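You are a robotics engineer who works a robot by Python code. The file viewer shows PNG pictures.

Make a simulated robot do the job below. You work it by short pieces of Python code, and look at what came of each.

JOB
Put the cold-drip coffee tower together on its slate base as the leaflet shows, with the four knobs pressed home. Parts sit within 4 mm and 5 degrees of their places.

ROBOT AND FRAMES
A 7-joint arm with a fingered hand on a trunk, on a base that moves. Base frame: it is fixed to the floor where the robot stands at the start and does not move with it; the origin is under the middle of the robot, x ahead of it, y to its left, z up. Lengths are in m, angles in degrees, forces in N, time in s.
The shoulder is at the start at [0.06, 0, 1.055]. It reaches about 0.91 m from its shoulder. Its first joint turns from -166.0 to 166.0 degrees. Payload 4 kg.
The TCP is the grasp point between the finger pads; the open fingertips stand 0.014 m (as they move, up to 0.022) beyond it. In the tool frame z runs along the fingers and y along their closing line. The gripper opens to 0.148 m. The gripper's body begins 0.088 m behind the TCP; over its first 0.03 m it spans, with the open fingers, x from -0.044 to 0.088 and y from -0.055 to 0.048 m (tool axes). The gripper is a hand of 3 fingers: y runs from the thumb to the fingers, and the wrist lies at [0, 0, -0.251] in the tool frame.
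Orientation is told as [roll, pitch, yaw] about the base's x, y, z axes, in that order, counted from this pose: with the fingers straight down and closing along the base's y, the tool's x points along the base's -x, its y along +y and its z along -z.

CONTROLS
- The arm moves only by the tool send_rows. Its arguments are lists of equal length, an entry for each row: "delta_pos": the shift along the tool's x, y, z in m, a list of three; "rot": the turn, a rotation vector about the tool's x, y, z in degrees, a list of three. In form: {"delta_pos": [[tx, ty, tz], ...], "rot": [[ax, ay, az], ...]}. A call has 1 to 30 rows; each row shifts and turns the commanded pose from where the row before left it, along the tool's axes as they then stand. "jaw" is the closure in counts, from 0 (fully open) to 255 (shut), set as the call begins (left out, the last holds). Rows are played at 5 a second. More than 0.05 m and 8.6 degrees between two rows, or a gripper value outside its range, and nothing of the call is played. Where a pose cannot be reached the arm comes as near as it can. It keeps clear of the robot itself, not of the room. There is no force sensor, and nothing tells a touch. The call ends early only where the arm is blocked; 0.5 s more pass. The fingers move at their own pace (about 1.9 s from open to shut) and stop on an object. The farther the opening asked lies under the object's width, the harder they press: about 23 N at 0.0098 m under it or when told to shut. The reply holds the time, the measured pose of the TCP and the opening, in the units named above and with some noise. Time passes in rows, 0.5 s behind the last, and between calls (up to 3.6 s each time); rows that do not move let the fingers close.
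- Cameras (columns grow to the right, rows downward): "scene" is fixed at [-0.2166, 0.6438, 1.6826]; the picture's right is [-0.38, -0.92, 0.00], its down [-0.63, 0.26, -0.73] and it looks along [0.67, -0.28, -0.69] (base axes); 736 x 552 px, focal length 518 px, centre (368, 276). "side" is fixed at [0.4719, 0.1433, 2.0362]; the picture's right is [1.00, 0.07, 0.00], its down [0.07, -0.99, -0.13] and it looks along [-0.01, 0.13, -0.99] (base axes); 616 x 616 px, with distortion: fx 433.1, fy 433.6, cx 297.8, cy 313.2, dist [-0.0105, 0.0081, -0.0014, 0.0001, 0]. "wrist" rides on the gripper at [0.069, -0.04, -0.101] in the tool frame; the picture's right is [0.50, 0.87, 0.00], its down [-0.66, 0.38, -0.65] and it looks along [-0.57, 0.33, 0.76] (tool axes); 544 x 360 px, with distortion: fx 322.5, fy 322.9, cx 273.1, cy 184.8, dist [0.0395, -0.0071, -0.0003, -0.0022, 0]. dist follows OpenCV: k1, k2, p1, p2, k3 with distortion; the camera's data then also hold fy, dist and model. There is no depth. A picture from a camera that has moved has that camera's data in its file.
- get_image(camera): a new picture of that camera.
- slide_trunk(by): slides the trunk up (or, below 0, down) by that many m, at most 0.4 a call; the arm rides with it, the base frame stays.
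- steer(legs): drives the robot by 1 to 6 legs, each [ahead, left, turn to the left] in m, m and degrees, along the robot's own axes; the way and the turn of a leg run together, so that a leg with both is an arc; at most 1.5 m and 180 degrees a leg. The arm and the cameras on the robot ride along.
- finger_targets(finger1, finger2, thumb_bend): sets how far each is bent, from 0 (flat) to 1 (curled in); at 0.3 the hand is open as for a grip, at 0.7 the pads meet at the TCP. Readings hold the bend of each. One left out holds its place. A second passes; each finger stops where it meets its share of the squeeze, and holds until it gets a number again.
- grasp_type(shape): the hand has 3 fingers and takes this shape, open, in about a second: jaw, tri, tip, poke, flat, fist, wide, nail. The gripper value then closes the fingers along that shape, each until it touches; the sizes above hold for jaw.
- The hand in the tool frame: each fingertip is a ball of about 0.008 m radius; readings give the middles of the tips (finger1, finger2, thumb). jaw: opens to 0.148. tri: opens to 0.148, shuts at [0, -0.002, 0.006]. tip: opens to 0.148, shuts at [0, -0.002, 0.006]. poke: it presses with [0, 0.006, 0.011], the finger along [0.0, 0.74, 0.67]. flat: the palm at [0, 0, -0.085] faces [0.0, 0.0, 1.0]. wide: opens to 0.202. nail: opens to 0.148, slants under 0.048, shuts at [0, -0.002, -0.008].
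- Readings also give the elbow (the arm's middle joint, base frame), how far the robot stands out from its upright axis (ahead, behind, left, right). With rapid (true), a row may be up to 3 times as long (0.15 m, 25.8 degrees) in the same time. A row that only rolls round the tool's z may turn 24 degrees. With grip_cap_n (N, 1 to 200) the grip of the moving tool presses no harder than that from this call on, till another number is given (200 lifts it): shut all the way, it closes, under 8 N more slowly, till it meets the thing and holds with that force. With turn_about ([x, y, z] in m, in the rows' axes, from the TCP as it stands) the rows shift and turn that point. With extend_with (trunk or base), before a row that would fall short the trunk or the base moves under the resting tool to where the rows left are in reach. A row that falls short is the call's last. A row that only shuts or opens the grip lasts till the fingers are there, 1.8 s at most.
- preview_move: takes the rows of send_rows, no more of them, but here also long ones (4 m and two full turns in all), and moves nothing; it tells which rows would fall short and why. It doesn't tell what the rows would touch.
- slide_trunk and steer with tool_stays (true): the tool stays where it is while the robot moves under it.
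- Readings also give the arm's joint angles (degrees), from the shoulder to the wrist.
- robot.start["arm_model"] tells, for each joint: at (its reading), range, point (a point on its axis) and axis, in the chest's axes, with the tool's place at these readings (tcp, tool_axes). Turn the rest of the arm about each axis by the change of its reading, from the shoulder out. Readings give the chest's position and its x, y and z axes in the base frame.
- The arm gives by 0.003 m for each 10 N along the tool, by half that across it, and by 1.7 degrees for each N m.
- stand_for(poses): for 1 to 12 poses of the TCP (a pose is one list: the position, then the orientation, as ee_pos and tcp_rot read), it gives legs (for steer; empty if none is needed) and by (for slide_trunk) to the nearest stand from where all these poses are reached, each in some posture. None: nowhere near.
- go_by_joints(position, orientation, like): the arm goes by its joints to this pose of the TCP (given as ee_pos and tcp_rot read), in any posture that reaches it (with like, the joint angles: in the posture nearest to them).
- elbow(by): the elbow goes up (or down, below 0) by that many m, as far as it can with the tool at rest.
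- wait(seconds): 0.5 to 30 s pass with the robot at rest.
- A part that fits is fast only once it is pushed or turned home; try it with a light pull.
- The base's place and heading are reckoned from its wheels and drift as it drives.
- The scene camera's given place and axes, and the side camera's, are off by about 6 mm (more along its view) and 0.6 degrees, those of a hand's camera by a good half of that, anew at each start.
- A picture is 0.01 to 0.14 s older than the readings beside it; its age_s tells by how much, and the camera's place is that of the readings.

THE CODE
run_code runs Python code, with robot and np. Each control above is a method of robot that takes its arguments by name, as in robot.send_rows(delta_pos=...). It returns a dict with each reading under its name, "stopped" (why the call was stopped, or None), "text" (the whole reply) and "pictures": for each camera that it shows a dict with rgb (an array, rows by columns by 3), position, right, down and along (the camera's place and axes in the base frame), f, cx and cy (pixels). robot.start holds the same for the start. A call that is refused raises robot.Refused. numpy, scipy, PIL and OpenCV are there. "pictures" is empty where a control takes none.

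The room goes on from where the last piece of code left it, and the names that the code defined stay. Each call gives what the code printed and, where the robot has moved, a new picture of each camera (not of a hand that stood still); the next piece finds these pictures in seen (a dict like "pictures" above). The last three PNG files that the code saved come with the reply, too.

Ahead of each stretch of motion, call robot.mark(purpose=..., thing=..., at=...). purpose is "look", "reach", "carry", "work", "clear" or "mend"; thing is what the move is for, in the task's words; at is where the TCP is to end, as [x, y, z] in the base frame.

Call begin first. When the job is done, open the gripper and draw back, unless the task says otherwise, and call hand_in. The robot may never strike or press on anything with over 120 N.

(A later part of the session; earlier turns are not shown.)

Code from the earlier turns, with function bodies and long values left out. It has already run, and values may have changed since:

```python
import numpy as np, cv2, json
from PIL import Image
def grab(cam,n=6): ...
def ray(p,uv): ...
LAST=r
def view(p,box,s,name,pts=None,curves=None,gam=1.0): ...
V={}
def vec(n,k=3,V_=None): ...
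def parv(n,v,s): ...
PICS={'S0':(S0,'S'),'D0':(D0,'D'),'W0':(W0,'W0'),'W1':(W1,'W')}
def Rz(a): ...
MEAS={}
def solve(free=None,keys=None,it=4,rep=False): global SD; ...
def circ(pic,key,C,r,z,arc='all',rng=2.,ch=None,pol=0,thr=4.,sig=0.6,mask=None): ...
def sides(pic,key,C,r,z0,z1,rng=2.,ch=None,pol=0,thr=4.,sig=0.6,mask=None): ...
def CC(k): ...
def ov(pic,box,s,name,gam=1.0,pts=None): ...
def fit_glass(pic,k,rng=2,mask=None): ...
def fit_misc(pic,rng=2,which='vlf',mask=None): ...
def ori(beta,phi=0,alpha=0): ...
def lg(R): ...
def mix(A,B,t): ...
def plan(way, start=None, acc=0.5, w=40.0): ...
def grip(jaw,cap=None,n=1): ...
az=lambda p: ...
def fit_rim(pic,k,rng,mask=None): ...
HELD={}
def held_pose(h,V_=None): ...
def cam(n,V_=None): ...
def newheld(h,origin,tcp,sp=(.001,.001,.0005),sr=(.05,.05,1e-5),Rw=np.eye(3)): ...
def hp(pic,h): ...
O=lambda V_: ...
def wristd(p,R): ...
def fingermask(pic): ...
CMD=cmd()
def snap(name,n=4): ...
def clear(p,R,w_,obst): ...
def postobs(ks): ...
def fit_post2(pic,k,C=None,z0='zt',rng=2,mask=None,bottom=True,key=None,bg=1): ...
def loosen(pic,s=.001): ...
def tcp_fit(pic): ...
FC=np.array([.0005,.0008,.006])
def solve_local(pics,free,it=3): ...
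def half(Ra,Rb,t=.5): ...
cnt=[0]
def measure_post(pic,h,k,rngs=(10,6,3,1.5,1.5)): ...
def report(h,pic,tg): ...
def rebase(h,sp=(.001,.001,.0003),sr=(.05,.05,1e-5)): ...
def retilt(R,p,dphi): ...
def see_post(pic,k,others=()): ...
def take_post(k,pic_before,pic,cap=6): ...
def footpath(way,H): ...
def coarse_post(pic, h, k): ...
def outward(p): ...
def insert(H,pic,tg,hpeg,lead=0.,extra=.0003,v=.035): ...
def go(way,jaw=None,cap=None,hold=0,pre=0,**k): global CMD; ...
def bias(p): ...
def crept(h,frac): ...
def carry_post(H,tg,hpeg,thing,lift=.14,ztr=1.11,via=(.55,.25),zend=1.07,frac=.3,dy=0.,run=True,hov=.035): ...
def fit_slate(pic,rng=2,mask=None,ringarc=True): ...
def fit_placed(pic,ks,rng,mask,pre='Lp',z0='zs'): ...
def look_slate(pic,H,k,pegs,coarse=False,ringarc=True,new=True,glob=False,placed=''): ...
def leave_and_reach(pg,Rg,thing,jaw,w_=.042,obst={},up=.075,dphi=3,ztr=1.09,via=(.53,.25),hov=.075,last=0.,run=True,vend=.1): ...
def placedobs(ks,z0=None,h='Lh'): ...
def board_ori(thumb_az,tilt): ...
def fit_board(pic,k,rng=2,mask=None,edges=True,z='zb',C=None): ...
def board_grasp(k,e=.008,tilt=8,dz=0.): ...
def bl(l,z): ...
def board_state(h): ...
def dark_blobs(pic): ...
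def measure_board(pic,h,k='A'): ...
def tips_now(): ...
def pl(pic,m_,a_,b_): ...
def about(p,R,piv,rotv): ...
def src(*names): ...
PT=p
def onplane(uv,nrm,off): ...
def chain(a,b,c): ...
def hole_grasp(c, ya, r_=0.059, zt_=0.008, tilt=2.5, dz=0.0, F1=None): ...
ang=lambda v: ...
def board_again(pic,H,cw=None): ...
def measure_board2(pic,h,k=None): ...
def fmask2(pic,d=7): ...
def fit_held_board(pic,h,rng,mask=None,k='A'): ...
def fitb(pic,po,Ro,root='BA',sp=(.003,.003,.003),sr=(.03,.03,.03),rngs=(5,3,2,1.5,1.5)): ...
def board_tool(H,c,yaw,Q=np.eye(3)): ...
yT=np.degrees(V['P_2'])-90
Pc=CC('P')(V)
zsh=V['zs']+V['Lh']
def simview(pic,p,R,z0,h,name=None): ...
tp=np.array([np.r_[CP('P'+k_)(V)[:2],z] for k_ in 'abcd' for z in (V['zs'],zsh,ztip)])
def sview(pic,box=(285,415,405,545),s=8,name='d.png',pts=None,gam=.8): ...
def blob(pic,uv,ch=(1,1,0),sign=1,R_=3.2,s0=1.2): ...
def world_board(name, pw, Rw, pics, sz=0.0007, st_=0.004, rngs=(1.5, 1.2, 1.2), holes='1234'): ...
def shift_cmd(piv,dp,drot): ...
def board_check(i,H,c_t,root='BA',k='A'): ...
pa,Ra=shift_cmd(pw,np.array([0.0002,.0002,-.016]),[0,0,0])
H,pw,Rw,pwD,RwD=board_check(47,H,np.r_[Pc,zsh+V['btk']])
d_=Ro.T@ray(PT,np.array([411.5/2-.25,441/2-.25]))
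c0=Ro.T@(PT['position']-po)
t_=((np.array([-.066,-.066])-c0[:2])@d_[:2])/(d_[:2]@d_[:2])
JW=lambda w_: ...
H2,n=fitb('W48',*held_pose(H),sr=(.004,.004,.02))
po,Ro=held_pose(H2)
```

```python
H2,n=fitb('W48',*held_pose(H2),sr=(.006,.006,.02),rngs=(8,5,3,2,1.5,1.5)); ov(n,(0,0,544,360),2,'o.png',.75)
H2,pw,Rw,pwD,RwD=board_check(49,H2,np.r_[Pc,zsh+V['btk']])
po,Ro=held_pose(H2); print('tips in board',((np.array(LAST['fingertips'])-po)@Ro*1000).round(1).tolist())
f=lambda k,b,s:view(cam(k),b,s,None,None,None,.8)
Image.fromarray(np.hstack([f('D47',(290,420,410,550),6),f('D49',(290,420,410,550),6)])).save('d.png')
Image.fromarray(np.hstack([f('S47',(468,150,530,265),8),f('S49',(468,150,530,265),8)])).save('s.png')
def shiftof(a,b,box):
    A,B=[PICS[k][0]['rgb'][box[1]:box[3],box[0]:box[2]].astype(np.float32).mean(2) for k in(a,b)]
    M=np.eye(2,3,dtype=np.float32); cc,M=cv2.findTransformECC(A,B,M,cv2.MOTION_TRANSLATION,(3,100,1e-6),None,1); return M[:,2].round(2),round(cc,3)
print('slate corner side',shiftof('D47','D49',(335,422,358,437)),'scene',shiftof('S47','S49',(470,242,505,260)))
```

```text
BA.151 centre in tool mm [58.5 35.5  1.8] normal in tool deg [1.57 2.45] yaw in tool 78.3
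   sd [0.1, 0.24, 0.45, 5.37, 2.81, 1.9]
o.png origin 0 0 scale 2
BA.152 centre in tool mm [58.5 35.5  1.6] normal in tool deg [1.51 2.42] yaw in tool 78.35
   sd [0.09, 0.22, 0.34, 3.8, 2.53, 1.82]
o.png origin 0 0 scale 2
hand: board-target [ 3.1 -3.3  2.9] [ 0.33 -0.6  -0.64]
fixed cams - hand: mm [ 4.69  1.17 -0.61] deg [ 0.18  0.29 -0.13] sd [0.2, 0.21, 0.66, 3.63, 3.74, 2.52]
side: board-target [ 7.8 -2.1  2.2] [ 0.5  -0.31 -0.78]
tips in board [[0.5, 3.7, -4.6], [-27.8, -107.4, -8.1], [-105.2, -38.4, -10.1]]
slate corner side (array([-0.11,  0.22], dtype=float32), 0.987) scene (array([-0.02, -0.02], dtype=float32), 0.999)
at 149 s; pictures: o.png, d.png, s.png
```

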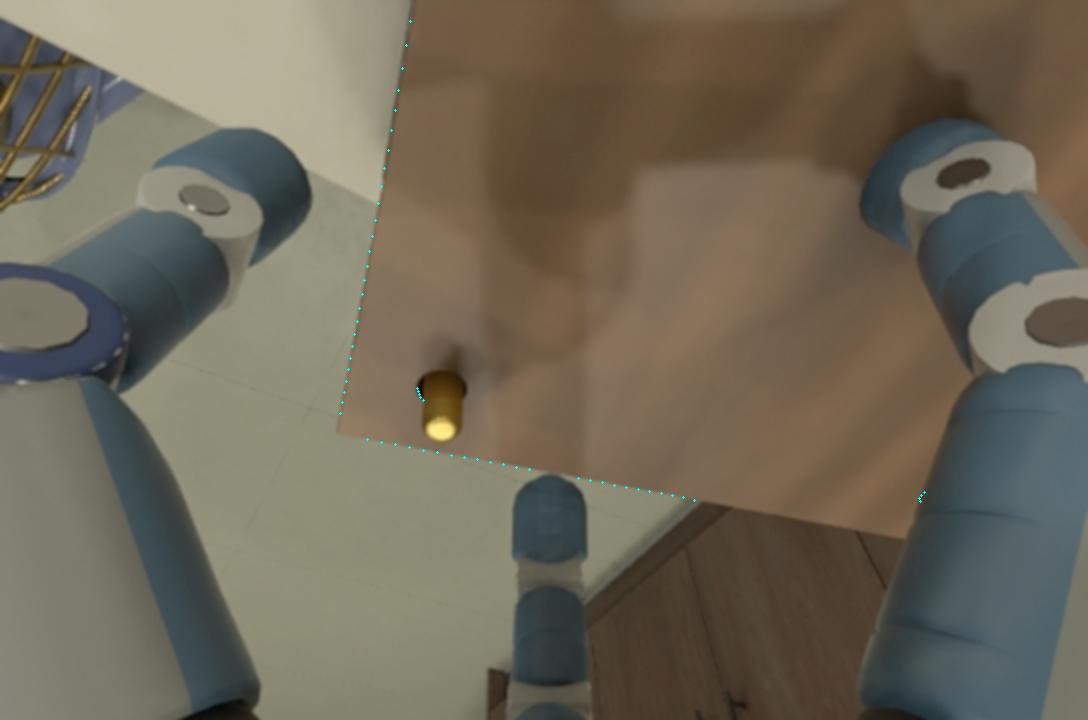

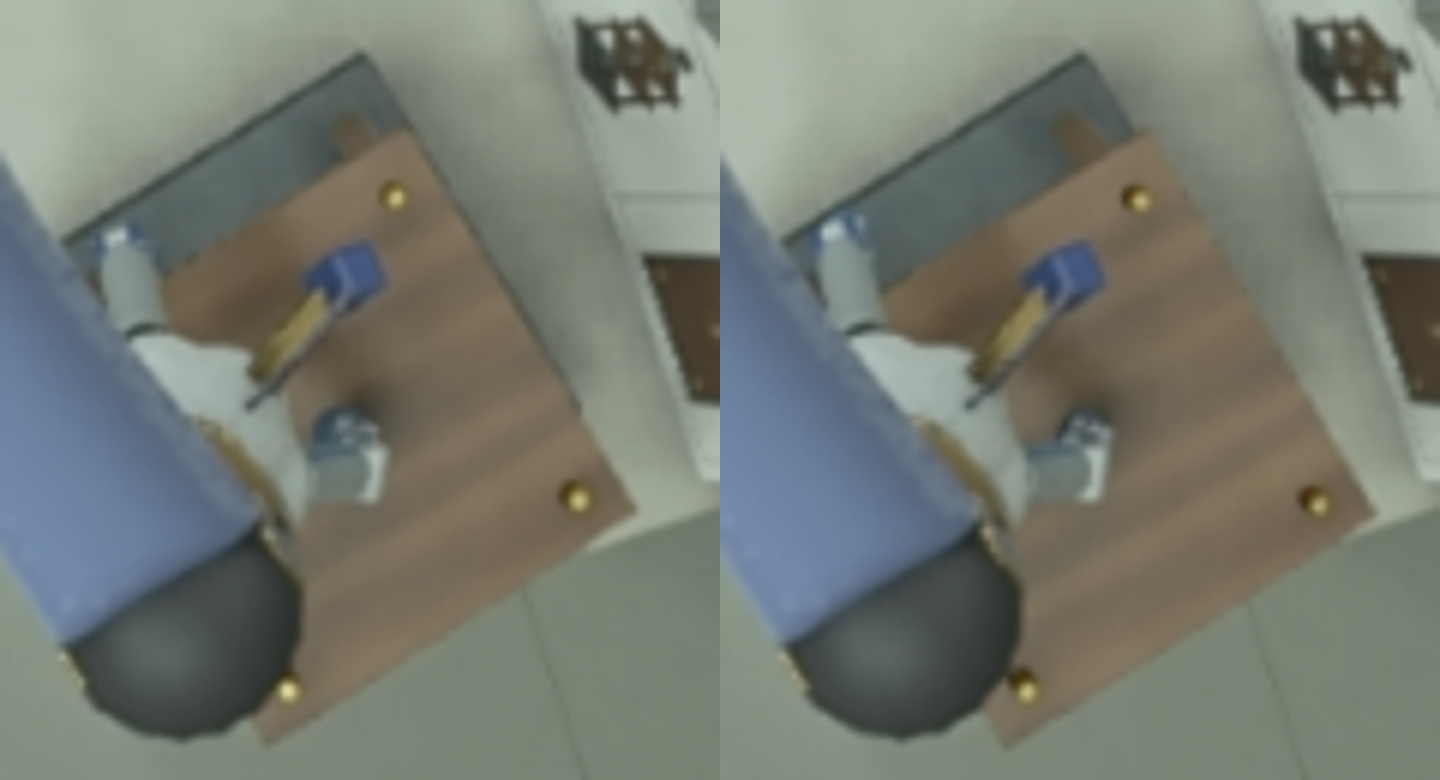

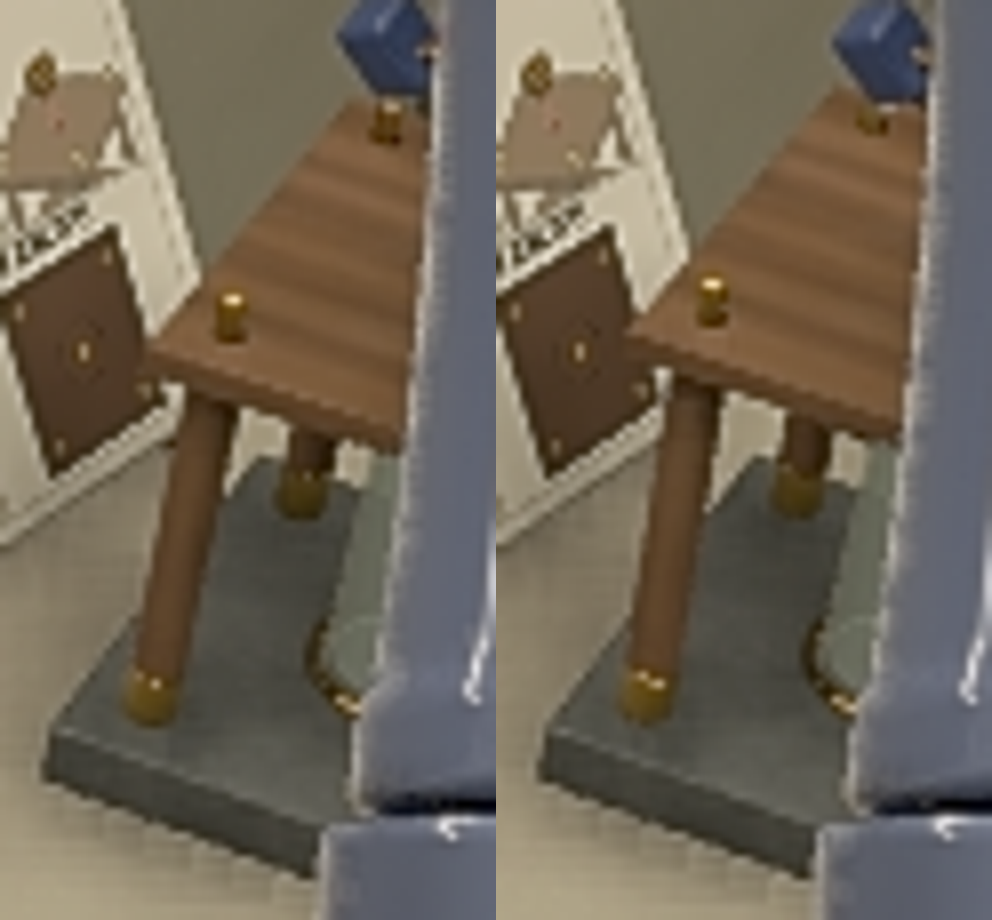

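```python
robot.mark(purpose='mend',thing='lower board',at=(CMD[0]+[-.0102,.0016,0]).round(4).tolist())
r=go([(CMD[0]+[-.0102,.0016,0.0005],CMD[1],0,.02)]); print(r['fingertips'])
H2,pw,Rw,pwD,RwD=board_check(50,H2,np.r_[Pc,zsh+V['btk']])
po,Ro=held_pose(H2); print('tips in board',((np.array(LAST['fingertips'])-po)@Ro*1000).round(1).tolist())
for k in ('D43','D47','D49','D50'):
    print(k,[blob(k,u,(1,1,0),1,2.6)[0].round(2).tolist() for u in (((355.45,452.5),(337.7,534.5)) if k!='D49' else ((358.5,453),(340.5,535)))])
```

```text
t 150.2 tcp [ 0.5264 -0.1254  0.9858] rpy [   2.28    2.12 -156.83] read- [ 1.7 -0.9  0.6] w 0.1095 bend [0.38, 0.42, 0.4] q [47.7, 43.1, -24.6, 82.7, 21.5, 55.7, 11.2] trunk 0.001  
  rows 3 err mm [-1.04  0.27 -1.52] deg [0.02 0.02 0.15]
[[0.0586, 0.0336, 0.0055], [-0.0525, 0.0298, 0.0065], [-0.0002, -0.0609, 0.006]]
BA.154 centre in tool mm [59.9 35.3 -0.1] normal in tool deg [1.44 2.55] yaw in tool 78.14
   sd [0.08, 0.22, 0.34, 3.87, 2.49, 1.77]
o.png origin 0 0 scale 2
hand: board-target [-4.3  0.4  4.1] [ 0.52 -0.51 -0.27]
fixed cams - hand: mm [ 0.52 -1.18 -1.01] deg [0.35 0.33 0.24] sd [0.19, 0.2, 0.66, 3.62, 3.73, 2.46]
side: board-target [-3.8 -0.8  3.1] [ 0.87 -0.17 -0.03]
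tips in board [[-1.6, -0.8, -5.7], [-28.1, -108.7, -9.6], [-106.1, -38.9, -11.9]]
D43 [[355.45, 452.5], [337.73, 534.49]]
D47 [[355.62, 452.6], [337.6, 534.86]]
D49 [[359.85, 453.14], [340.8, 535.07]]
D50 [[354.77, 452.59], [336.09, 534.28]]
at 150 s; pictures: scene, wrist, side, o.png
```

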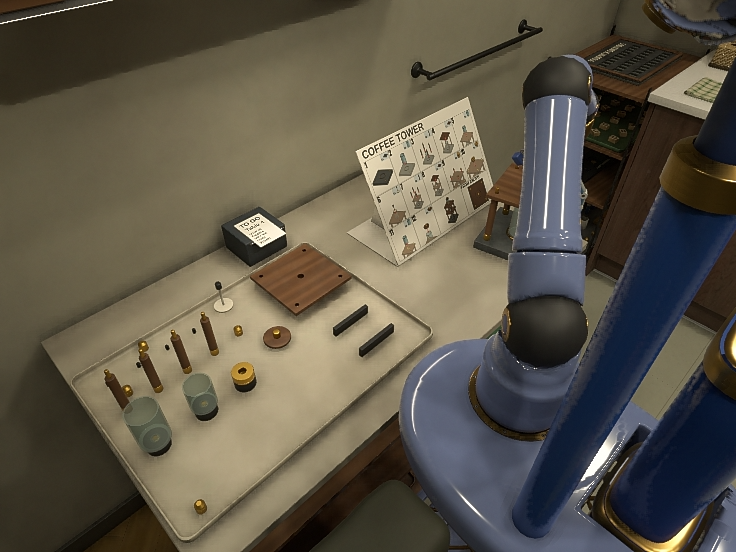

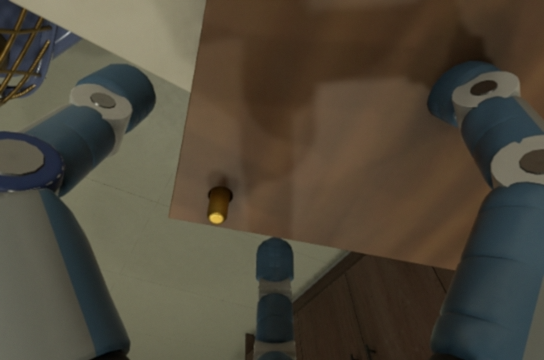

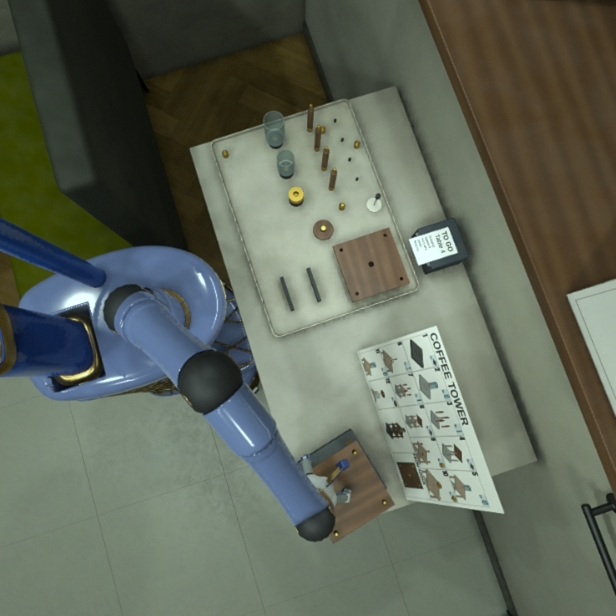

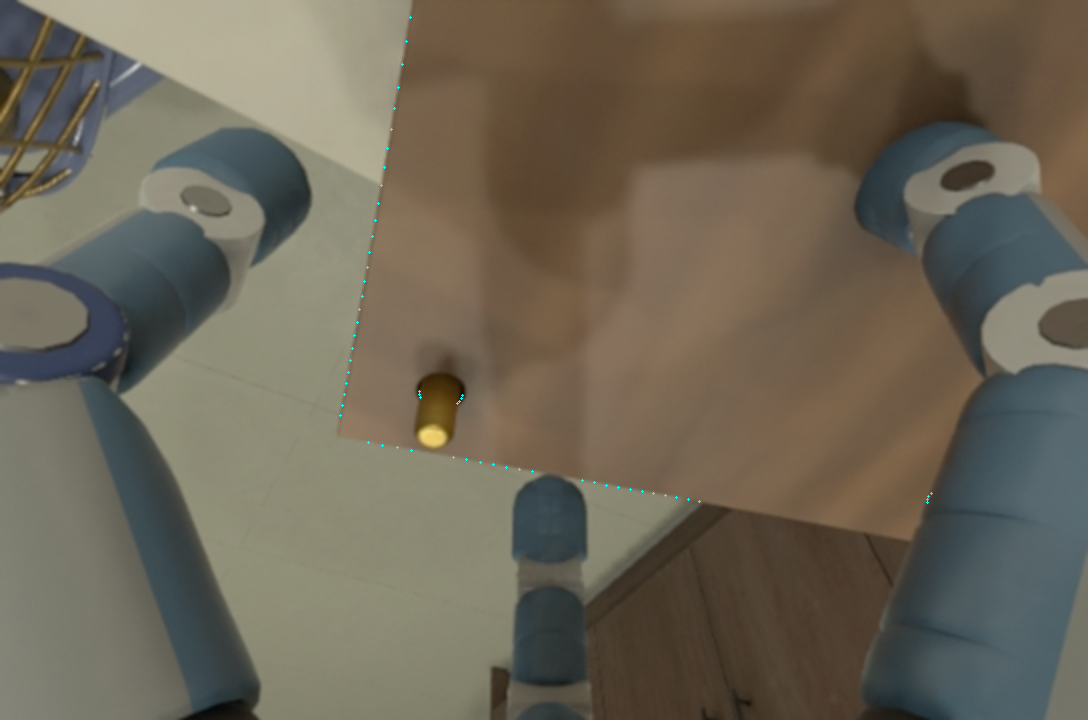

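```python
p0,R0=CMD; robot.mark(purpose='clear',thing='lower board',at=(p0+[.0028,0,.02]).round(4).tolist())
r=go([(p0+[.0028,0,.002],R0,.0015,.015),(p0+[.0028,0,.02],R0,0,.025)]); print(r['fingertips'])
INHOLE=False
H2,n=board_again('W51',H2,(np.r_[Pc,zsh+V['btk']+.002],Rz(yT)))
PICS['D51']=(grab('side',24),'D'); PICS['S51']=(grab('scene',16),'S')
print([blob('D51',u,(1,1,0),1,2.6)[0].round(2).tolist() for u in ((355.45,452.5),(337.7,534.5))])
Image.fromarray(np.hstack([f('S47',(468,150,530,265),8),f('S51',(468,150,530,265),8)])).save('s.png')
```

```text
t 151.8 tcp [ 0.5295 -0.1261  1.0076] rpy [   2.33    2.19 -156.99] read- [ 1.9  0.3 -0.2] w 0.1089 bend [0.4, 0.42, 0.4] q [47.4, 41.9, -25.2, 81.0, 20.7, 58.6, 12.0] trunk 0.001  
  rows 5 err mm [-0.77 -0.44  0.24] deg [ 0.   -0.07 -0.02]
[[0.0547, 0.0315, 0.006], [-0.0525, 0.0298, 0.0065], [-0.0002, -0.0609, 0.006]]
BA.157 centre in tool mm [59.9 35.8 20. ] normal in tool deg [1.09 2.91] yaw in tool 77.91
   sd [0.12, 0.23, 1.01, 12.58, 3.82, 2.31]
tips in board [[-6.0, -4.3, 13.7], [-30.1, -108.8, 11.0], [-107.7, -38.6, 7.9]]
world [ 0.5996 -0.1361  0.9914] lean [-0.79 -0.96] yaw -54.9
o.png origin 0 0 scale 2
[[355.79, 452.65], [337.66, 534.48]]
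at 152 s; pictures: scene, wrist, side, o.png, s.png
```

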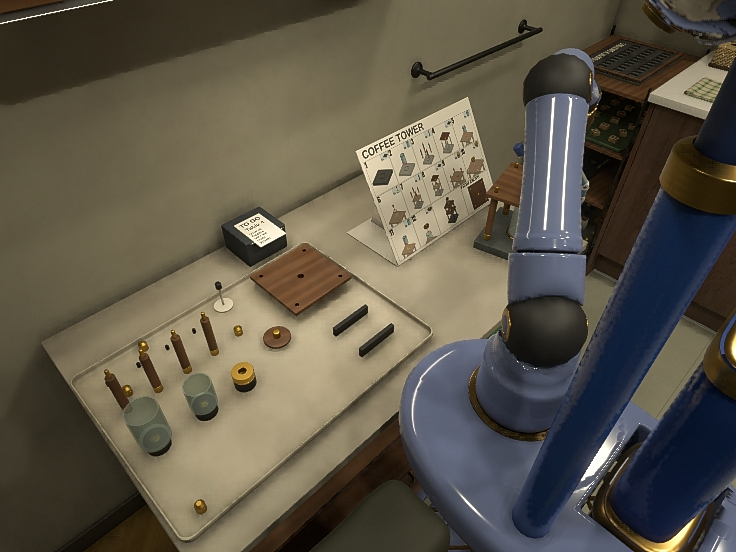

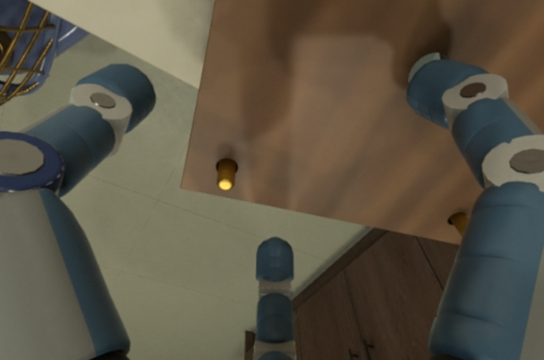

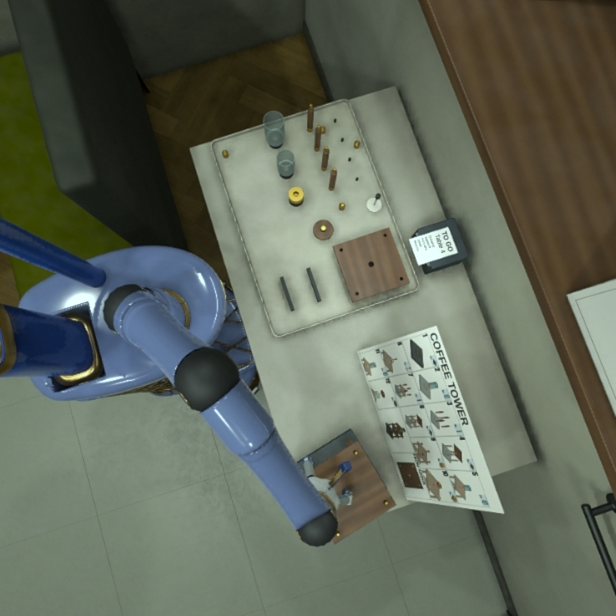

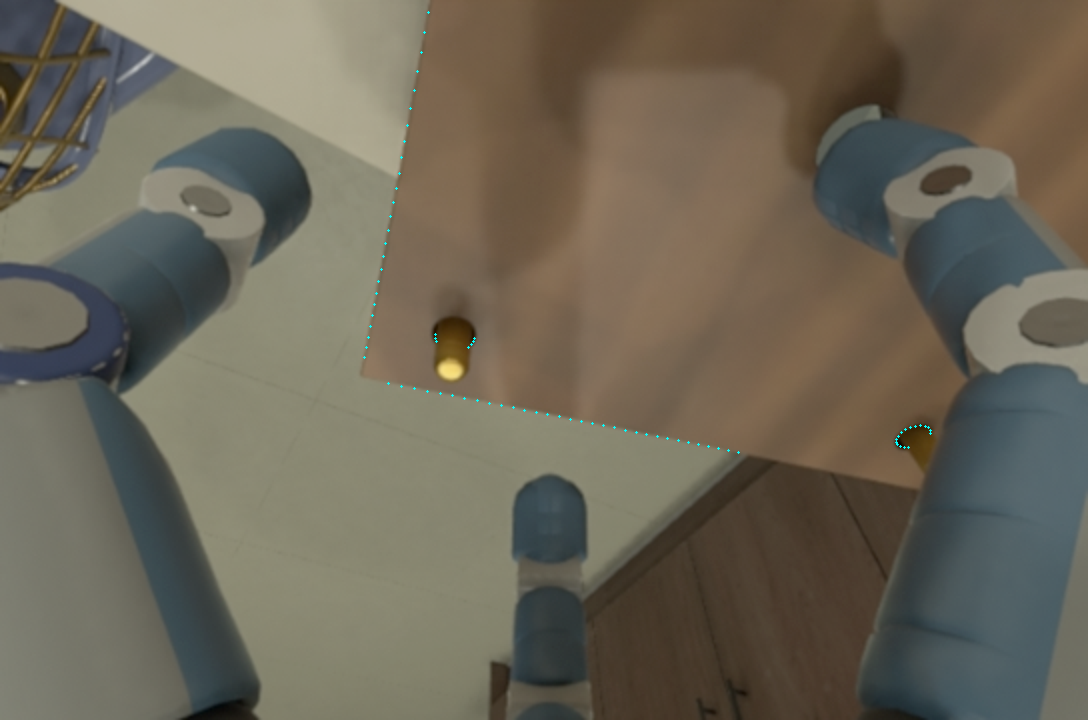

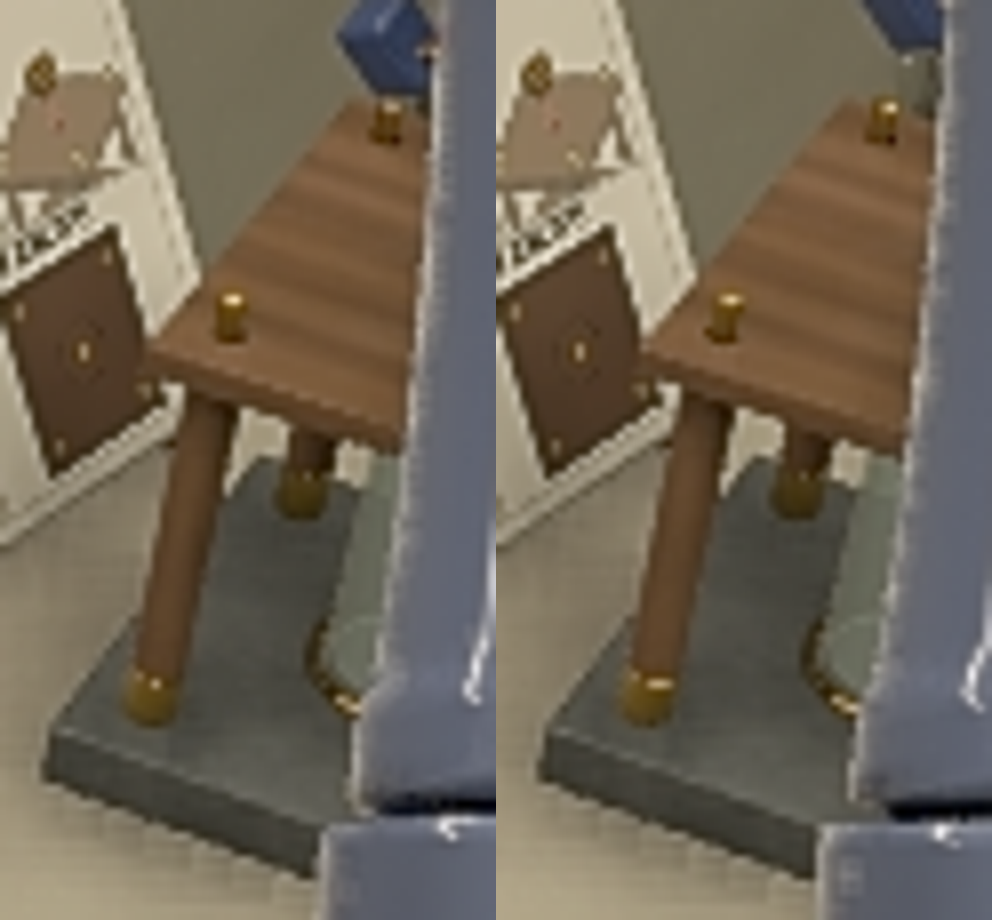

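```python
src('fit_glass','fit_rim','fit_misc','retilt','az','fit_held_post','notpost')
print({k:round(V[k],4) for k in V if k.startswith(('sm','big','val','lid','fk','fil','k1','k2','k3','k4','car','ring'))})
print(FC)
OBS=lambda ks='':{**postobs([k for k in('S1','S2','S3','S4') if k not in ks]),**{k:v for k,v in {'big':(CC('big_top')(V),.029,.936),'sm':(CC('sm_top')(V),.026,.912),'valve':(CC('valve')(V),.022,.866),'lid':(CC('lid')(V),.03,.853),'fk':(CC('fk')(V),.008,.90)}.items() if k not in ks}}
gS=np.r_[CC('sm_top')(V),.911-.014]
for db in (40,55,70,90):
    Rg=ori(az(gS)+db,0,0); print(db,sorted(clear(gS-Rg@FC,Rg,.075,OBS(['sm'])).items(),key=lambda x:x[1])[:3])
```

```text
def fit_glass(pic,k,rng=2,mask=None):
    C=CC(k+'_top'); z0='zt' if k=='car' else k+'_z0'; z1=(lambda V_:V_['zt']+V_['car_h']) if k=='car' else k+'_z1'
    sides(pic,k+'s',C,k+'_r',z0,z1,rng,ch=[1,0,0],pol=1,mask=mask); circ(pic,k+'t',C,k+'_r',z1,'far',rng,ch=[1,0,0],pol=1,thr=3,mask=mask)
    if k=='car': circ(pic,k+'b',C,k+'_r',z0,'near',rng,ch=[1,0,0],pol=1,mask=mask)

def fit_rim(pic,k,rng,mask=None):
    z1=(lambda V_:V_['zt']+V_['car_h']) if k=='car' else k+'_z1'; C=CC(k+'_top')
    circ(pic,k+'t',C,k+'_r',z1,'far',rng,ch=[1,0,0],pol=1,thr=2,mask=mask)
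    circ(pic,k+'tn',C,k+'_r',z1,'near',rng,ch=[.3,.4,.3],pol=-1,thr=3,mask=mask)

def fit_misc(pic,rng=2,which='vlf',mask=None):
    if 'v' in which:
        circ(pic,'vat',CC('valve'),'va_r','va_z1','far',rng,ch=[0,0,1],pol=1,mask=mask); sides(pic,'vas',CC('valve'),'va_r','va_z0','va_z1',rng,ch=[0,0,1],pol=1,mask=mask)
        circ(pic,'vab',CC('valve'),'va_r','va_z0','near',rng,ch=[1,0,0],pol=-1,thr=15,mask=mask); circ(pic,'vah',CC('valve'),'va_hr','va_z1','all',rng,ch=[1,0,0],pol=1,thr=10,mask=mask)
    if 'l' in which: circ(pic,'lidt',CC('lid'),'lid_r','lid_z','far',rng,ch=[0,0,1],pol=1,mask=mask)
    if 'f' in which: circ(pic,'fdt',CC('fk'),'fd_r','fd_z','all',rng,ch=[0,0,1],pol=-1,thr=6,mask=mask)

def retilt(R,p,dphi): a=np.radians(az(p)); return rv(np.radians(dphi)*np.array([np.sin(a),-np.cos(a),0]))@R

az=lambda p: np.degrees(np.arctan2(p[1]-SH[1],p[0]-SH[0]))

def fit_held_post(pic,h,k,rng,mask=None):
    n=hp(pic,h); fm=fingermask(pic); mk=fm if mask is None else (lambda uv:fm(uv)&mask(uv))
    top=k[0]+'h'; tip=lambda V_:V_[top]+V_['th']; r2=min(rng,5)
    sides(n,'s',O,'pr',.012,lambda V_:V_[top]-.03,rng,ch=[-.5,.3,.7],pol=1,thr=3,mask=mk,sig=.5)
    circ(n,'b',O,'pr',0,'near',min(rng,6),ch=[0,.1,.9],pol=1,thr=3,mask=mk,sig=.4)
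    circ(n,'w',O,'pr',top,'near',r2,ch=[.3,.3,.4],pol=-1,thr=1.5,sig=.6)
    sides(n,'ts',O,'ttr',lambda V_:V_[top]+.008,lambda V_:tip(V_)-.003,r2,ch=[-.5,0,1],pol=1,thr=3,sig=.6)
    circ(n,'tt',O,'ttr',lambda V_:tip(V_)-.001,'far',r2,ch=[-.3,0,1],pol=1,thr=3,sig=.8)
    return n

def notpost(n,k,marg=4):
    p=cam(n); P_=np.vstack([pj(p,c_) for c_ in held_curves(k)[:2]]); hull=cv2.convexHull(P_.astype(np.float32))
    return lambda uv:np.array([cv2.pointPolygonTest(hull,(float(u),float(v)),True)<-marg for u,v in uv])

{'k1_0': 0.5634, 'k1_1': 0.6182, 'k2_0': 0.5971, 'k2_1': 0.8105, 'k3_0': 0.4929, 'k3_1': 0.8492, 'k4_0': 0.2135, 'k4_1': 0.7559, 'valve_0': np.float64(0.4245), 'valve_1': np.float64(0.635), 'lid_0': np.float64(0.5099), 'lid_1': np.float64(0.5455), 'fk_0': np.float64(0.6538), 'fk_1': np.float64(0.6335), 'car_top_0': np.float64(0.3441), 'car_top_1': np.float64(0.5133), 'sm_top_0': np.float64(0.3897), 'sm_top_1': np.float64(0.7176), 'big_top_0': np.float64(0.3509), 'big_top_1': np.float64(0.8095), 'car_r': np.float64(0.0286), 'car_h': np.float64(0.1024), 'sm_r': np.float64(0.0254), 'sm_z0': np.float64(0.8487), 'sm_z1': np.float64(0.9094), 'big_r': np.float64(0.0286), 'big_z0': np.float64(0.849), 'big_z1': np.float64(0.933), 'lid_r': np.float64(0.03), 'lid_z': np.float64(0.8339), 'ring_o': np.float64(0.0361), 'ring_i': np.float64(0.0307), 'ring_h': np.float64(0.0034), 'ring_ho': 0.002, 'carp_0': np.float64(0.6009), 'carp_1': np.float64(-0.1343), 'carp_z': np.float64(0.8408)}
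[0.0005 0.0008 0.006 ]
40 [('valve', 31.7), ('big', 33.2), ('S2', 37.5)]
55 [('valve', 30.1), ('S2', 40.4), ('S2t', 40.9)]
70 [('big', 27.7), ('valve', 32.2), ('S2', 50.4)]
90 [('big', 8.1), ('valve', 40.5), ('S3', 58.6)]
at 152 s; pictures: none, as the robot has not moved
```

```python
def reach(pg,Rg,thing,jaw,w_,obst,up=.05,ztr=1.08,via=(.50,.25),hov=.07,vend=.1,run=True,b=None,cap=None,dphi=0):
    p0,R0=CMD; tgt=pg+(bias(pg)*(1 if wristd(pg,Rg)>.6 else .5) if b is None else b)
    way=[(p0+[0,0,up],retilt(R0,p0,dphi),.035,.15),([*via,ztr],half(R0,Rg),.2,.24),(tgt+[0,0,hov+.03],Rg,.04,.24),(tgt,Rg,0,vend)]
    out=plan(way,CMD); dense=[mix(out[i],out[i+1],t) for i in range(len(out)-1) for t in (0,.25,.5,.75)]+[out[-1]]; cl={}
    for o in dense:
        for k_,v in clear(*o,w_,obst).items(): cl[k_]=min(cl.get(k_,999),v)
    print('max reach',max(wristd(*o) for o in out).round(4),'rows',len(out)-1,sorted(cl.items(),key=lambda x:x[1])[:5]); assert not cl or min(cl.values())>3
    if not run: return
    robot.mark(purpose='reach',thing=thing,at=pg.round(4).tolist()); return go(way,jaw=jaw,cap=cap)
gS=np.r_[CC('sm_top')(V),V['sm_z1']-.014]; Rg=ori(az(gS)+70,0,0)
r=reach(gS-Rg@FC,Rg,'small glass',JW(.076),.076,{**OBS(),**placedobs('abcd')},cap=8); print(r['fingertips'])
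snap('W52'); loosen('W52'); fm=fingermask('W52')
for rr in (6,3,1.5):
    fit_glass('W52','sm',rr,fm); fit_rim('W52','sm',rr,fm); solve_local(['W52'],['nW52'])
print(vec('nW52',6)*1000); ov('W52',(0,0,544,360),2,'o.png',.75)
pf,Rf=tcp_fit('W52'); print('glass rim centre in tool',(Rf.T@(np.r_[CC('sm_top')(V),V['sm_z1']]-pf)*1000).round(1))
```

```text
max reach 0.5575 rows 25 [('sm', 11.7), ('ptc', 23.9), ('big', 27.5), ('pc', 27.7), ('valve', 31.7)]
t 157.2 tcp [0.3898 0.7178 0.9008] rpy [  0.12  -0.04 -79.84] read- [-0.4  1.1  0.5] w 0.0757 bend [0.5, 0.5, 0.49] q [-33.8, 51.7, 6.8, 79.1, -7.2, 49.6, 54.6] trunk 0.001  
  rows 25 err mm [ 0.23 -0.18 -1.05] deg [-0.01 -0.12  0.04]
[[0.0395, 0.0233, 0.0057], [-0.0391, 0.0234, 0.0058], [-0.0003, -0.0459, 0.0063]]
[ 0.7174 -1.5894 -2.8889 -0.0802  0.1494 -0.0151]
o.png origin 0 0 scale 2
glass rim centre in tool [  1.6  -0.5 -11.4]
at 157 s; pictures: scene, wrist, side, o.png
```

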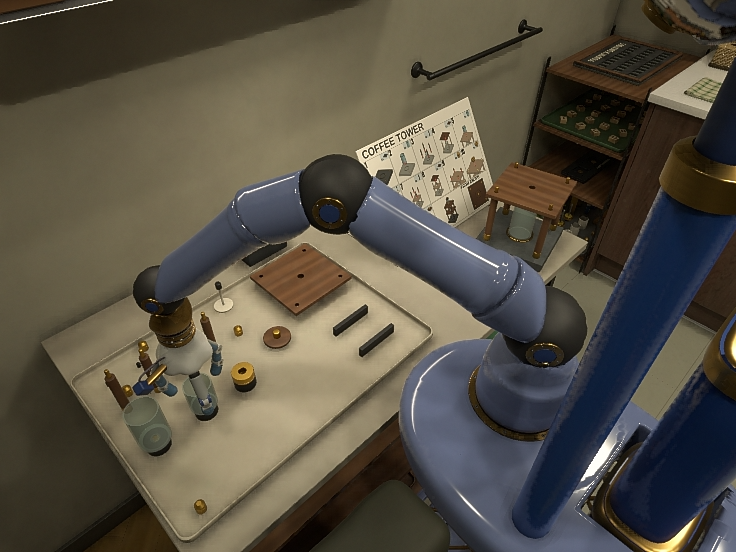

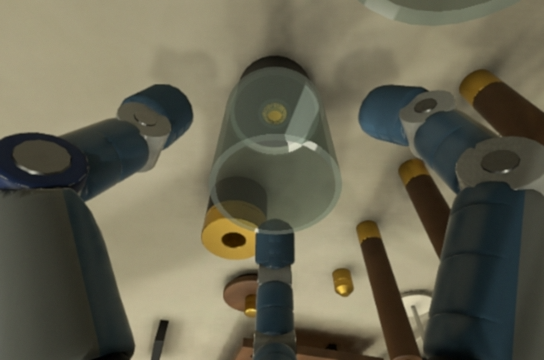

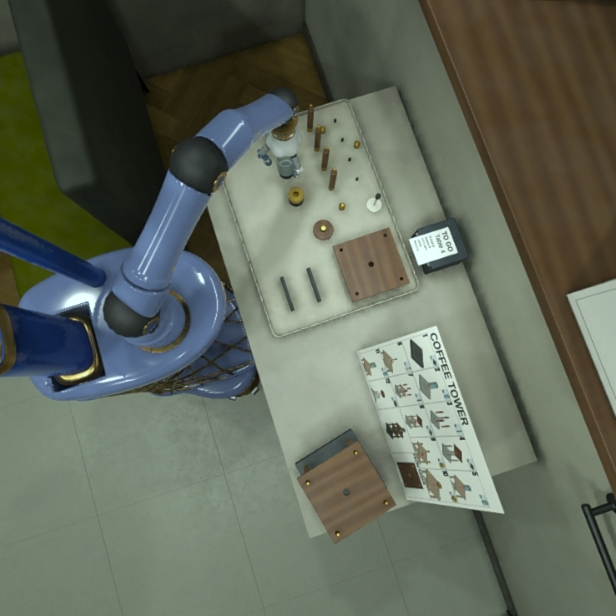

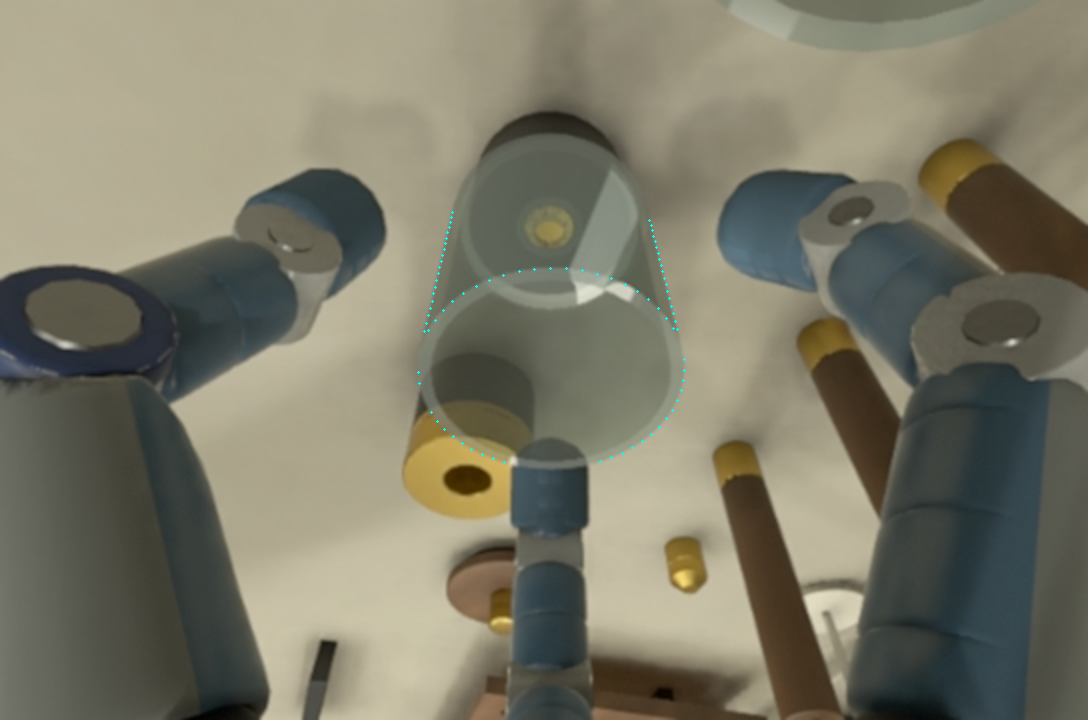

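```python
PICS['D52']=(grab('side',24),'D'); PICS['S52']=(grab('scene',24),'S')
pwD,RwD=world_board('A',np.r_[Pc,zsh+V['btk']+.002],Rz(yT),['D52','S52'],sz=.003,st_=.02); print('lower board',pwD.round(4),np.degrees(lg(RwD@Rz(yT).T)).round(2))
sview('S52',(468,150,590,275),8,'s.png',pts=tp)
for rr in (3,2,1.5):
    fit_glass('W52','sm',rr,fm); fit_rim('W52','sm',rr,fm); fit_misc('W52',rr,'vl',fm)
    for k_ in ('S2','S3','S4'): fit_post2('W52',k_,rng=rr,mask=fm)
    solve_local(['W52'],['nW52'])
solve(it=2,keys=[k_ for k_ in MEAS if '@' not in k_[0] and not k_[2].startswith('wb')])
print(vec('nW52',6)*1000,{k:round(V[k],4) for k in V if k.startswith(('sm','va','lid'))}); ov('W52',(150,30,450,330),3.5,'o.png',.75)
pf,Rf=tcp_fit('W52'); print('glass rim centre in tool',(Rf.T@(np.r_[CC('sm_top')(V),V['sm_z1']]-pf)*1000).round(1))
```

```text
fixed cams - hand: mm [-0.15 -2.15 -0.42] deg [ 1.25 -0.68  0.28] sd [0.14, 0.15, 0.3, 4.3, 3.57, 1.85]
lower board [ 0.5995 -0.1369  0.987 ] [ 1.25 -0.68  0.28]
s.png origin 468 150 scale 8
[-0.5386 -0.8398 -0.4872  0.2702 -0.6417 -0.5985] {'valve_0': np.float64(0.4241), 'valve_1': np.float64(0.6346), 'lid_0': np.float64(0.5094), 'lid_1': np.float64(0.5456), 'sm_top_0': np.float64(0.3892), 'sm_top_1': np.float64(0.7176), 'sm_r': np.float64(0.0258), 'sm_z0': np.float64(0.8523), 'sm_z1': np.float64(0.9126), 'va_r': np.float64(0.0217), 'va_z0': np.float64(0.8503), 'va_z1': np.float64(0.8664), 'va_hr': np.float64(0.0079), 'lid_r': np.float64(0.0298), 'lid_z': np.float64(0.8369)}
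o.png origin 150 30 scale 3.5
glass rim centre in tool [  0.7   0.1 -12.3]
at 157 s; pictures: s.png, o.png
```

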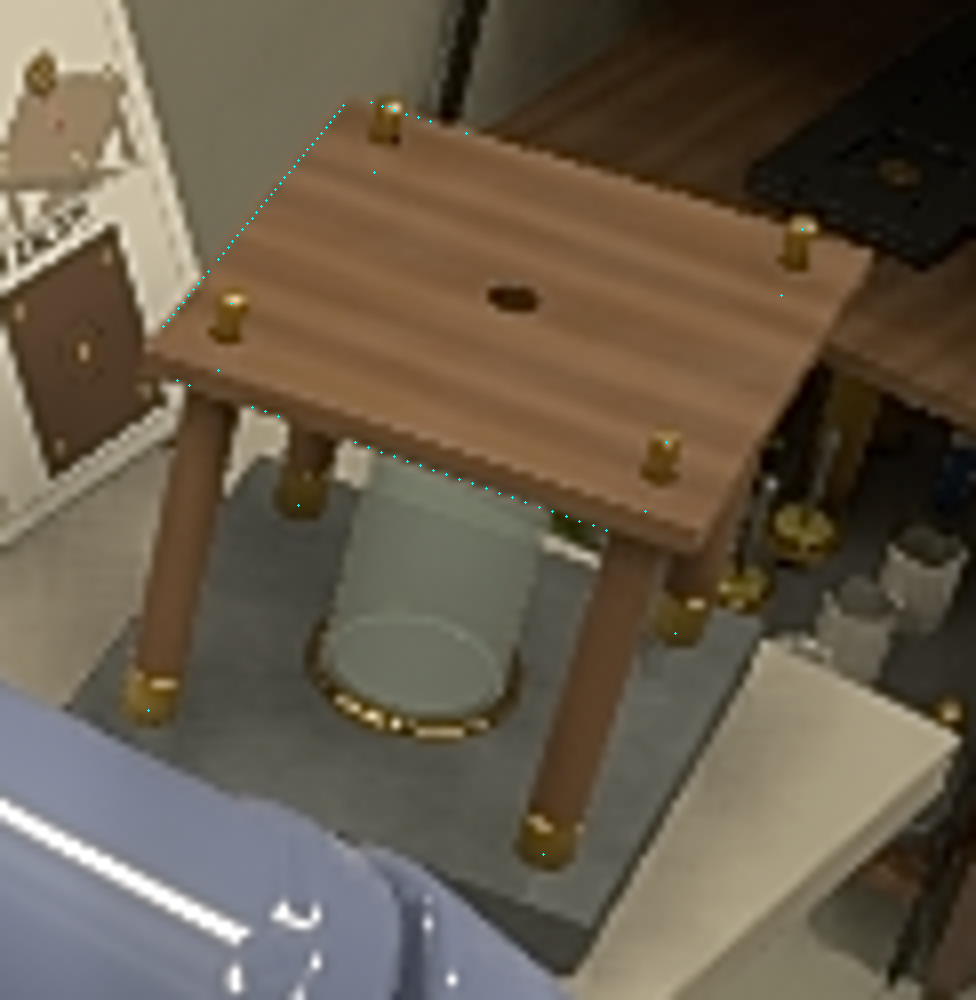

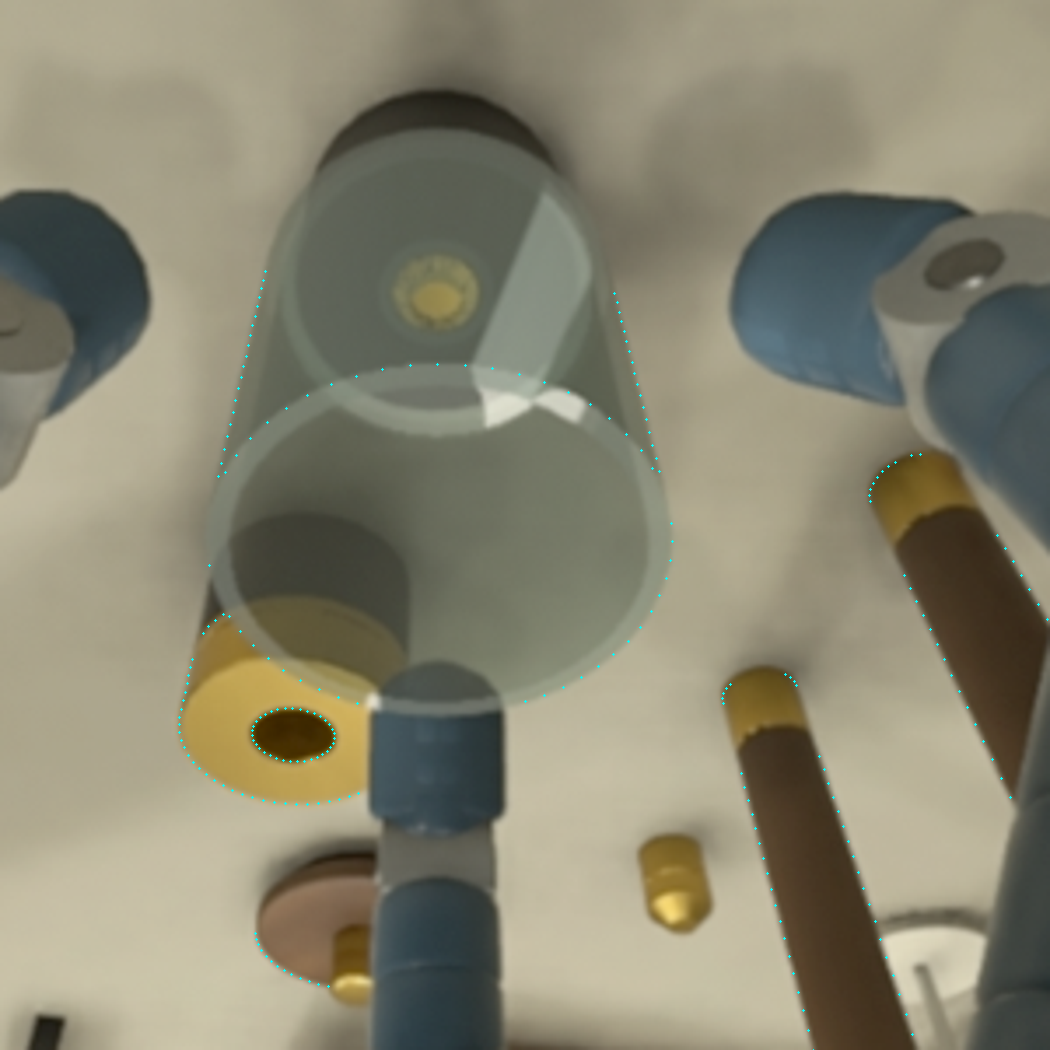

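```python
def fit_held_glass(pic,h,k,rng,bottom=True):
    n=hp(pic,h); fm=fmask2(pic,5) if False else fingermask(pic); hh=V[k+'_z1']-V[k+'_z0']
    circ(n,'t',O,k+'_r',hh,'far',rng,ch=[.3,.4,.3],pol=0,thr=1.5,mask=fm,sig=.7)
    circ(n,'tn',O,k+'_r',hh,'near',rng,ch=[.3,.4,.3],pol=-1,thr=2,mask=fm,sig=.5)
    sides(n,'s',O,k+'_r',0,hh,rng,ch=[1,0,-.5],pol=1,thr=1.5,mask=fm,sig=.7)
    if bottom: circ(n,'b',O,k+'_r',0,'near',rng,ch=[1,0,-.8],pol=0,thr=1.5,mask=fm,sig=.7)
    return n
def remeasure(pic,h,fitf,rngs=(4,2,1.5,1.5),sp=(.0015,.0015,.0004),sr=(.03,.03,1e-5)):
    cnt[0]+=1; root=h.split('.')[0]; h2='%s.%d'%(root,cnt[0]+100); po,Ro=held_pose(h); HELD[h2]={'p':po,'R':Ro,'g':HELD[h]['g']}; parv('h'+h2+'_',np.zeros(6),list(sp)+list(sr))
    for rr in rngs: n=fitf(pic,h2,rr); solve_local([n],['h'+h2+'_'])
    x=vec('h'+h2+'_',6); po,Ro=held_pose(h2); print(h2,'shift mm',(x[:3]*1000).round(2),'turn',np.degrees(x[3:5]).round(2),'origin in tool',(po*1000).round(1),'axis in tool deg',np.degrees(Ro[:2,2]).round(2),'sd',[round(float(SD['h%s_%d'%(h2,i)])*1000,2) for i in range(5)]); return h2,n
r=grip(255,8); snap('W53'); loosen('W53')
newheld('sm',np.r_[CC('sm_top')(V),V['sm_z0']],tcp_fit('W52'))
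fg=lambda pic,h,rr:fit_held_glass(pic,h,'sm',rr)
H,n=remeasure('W53','sm',fg); ov(n,(150,30,450,330),3.5,'o.png',.75)
```

```text
t 159.0 tcp [0.3897 0.7176 0.901 ] rpy [  0.15   0.01 -79.84] read- [-0.2  1.1  0.4] w 0.048 bend [0.58, 0.57, 0.57] q [-33.8, 51.6, 6.8, 79.2, -7.2, 49.5, 54.6] trunk 0.001  
  tips [[0.0269, 0.0146, 0.0062], [-0.0278, 0.0164, 0.0059], [-0.0007, -0.0307, 0.0055]]
sm.159 shift mm [-0.16 -0.    0.25] turn [ 0.16 -0.35] origin in tool [ 0.8  0.1 47.8] axis in tool deg [-0.12 -0.21] sd [0.07, 0.08, 0.14, 1.83, 1.71]
o.png origin 150 30 scale 3.5
at 159 s; pictures: scene, wrist, side, o.png
```

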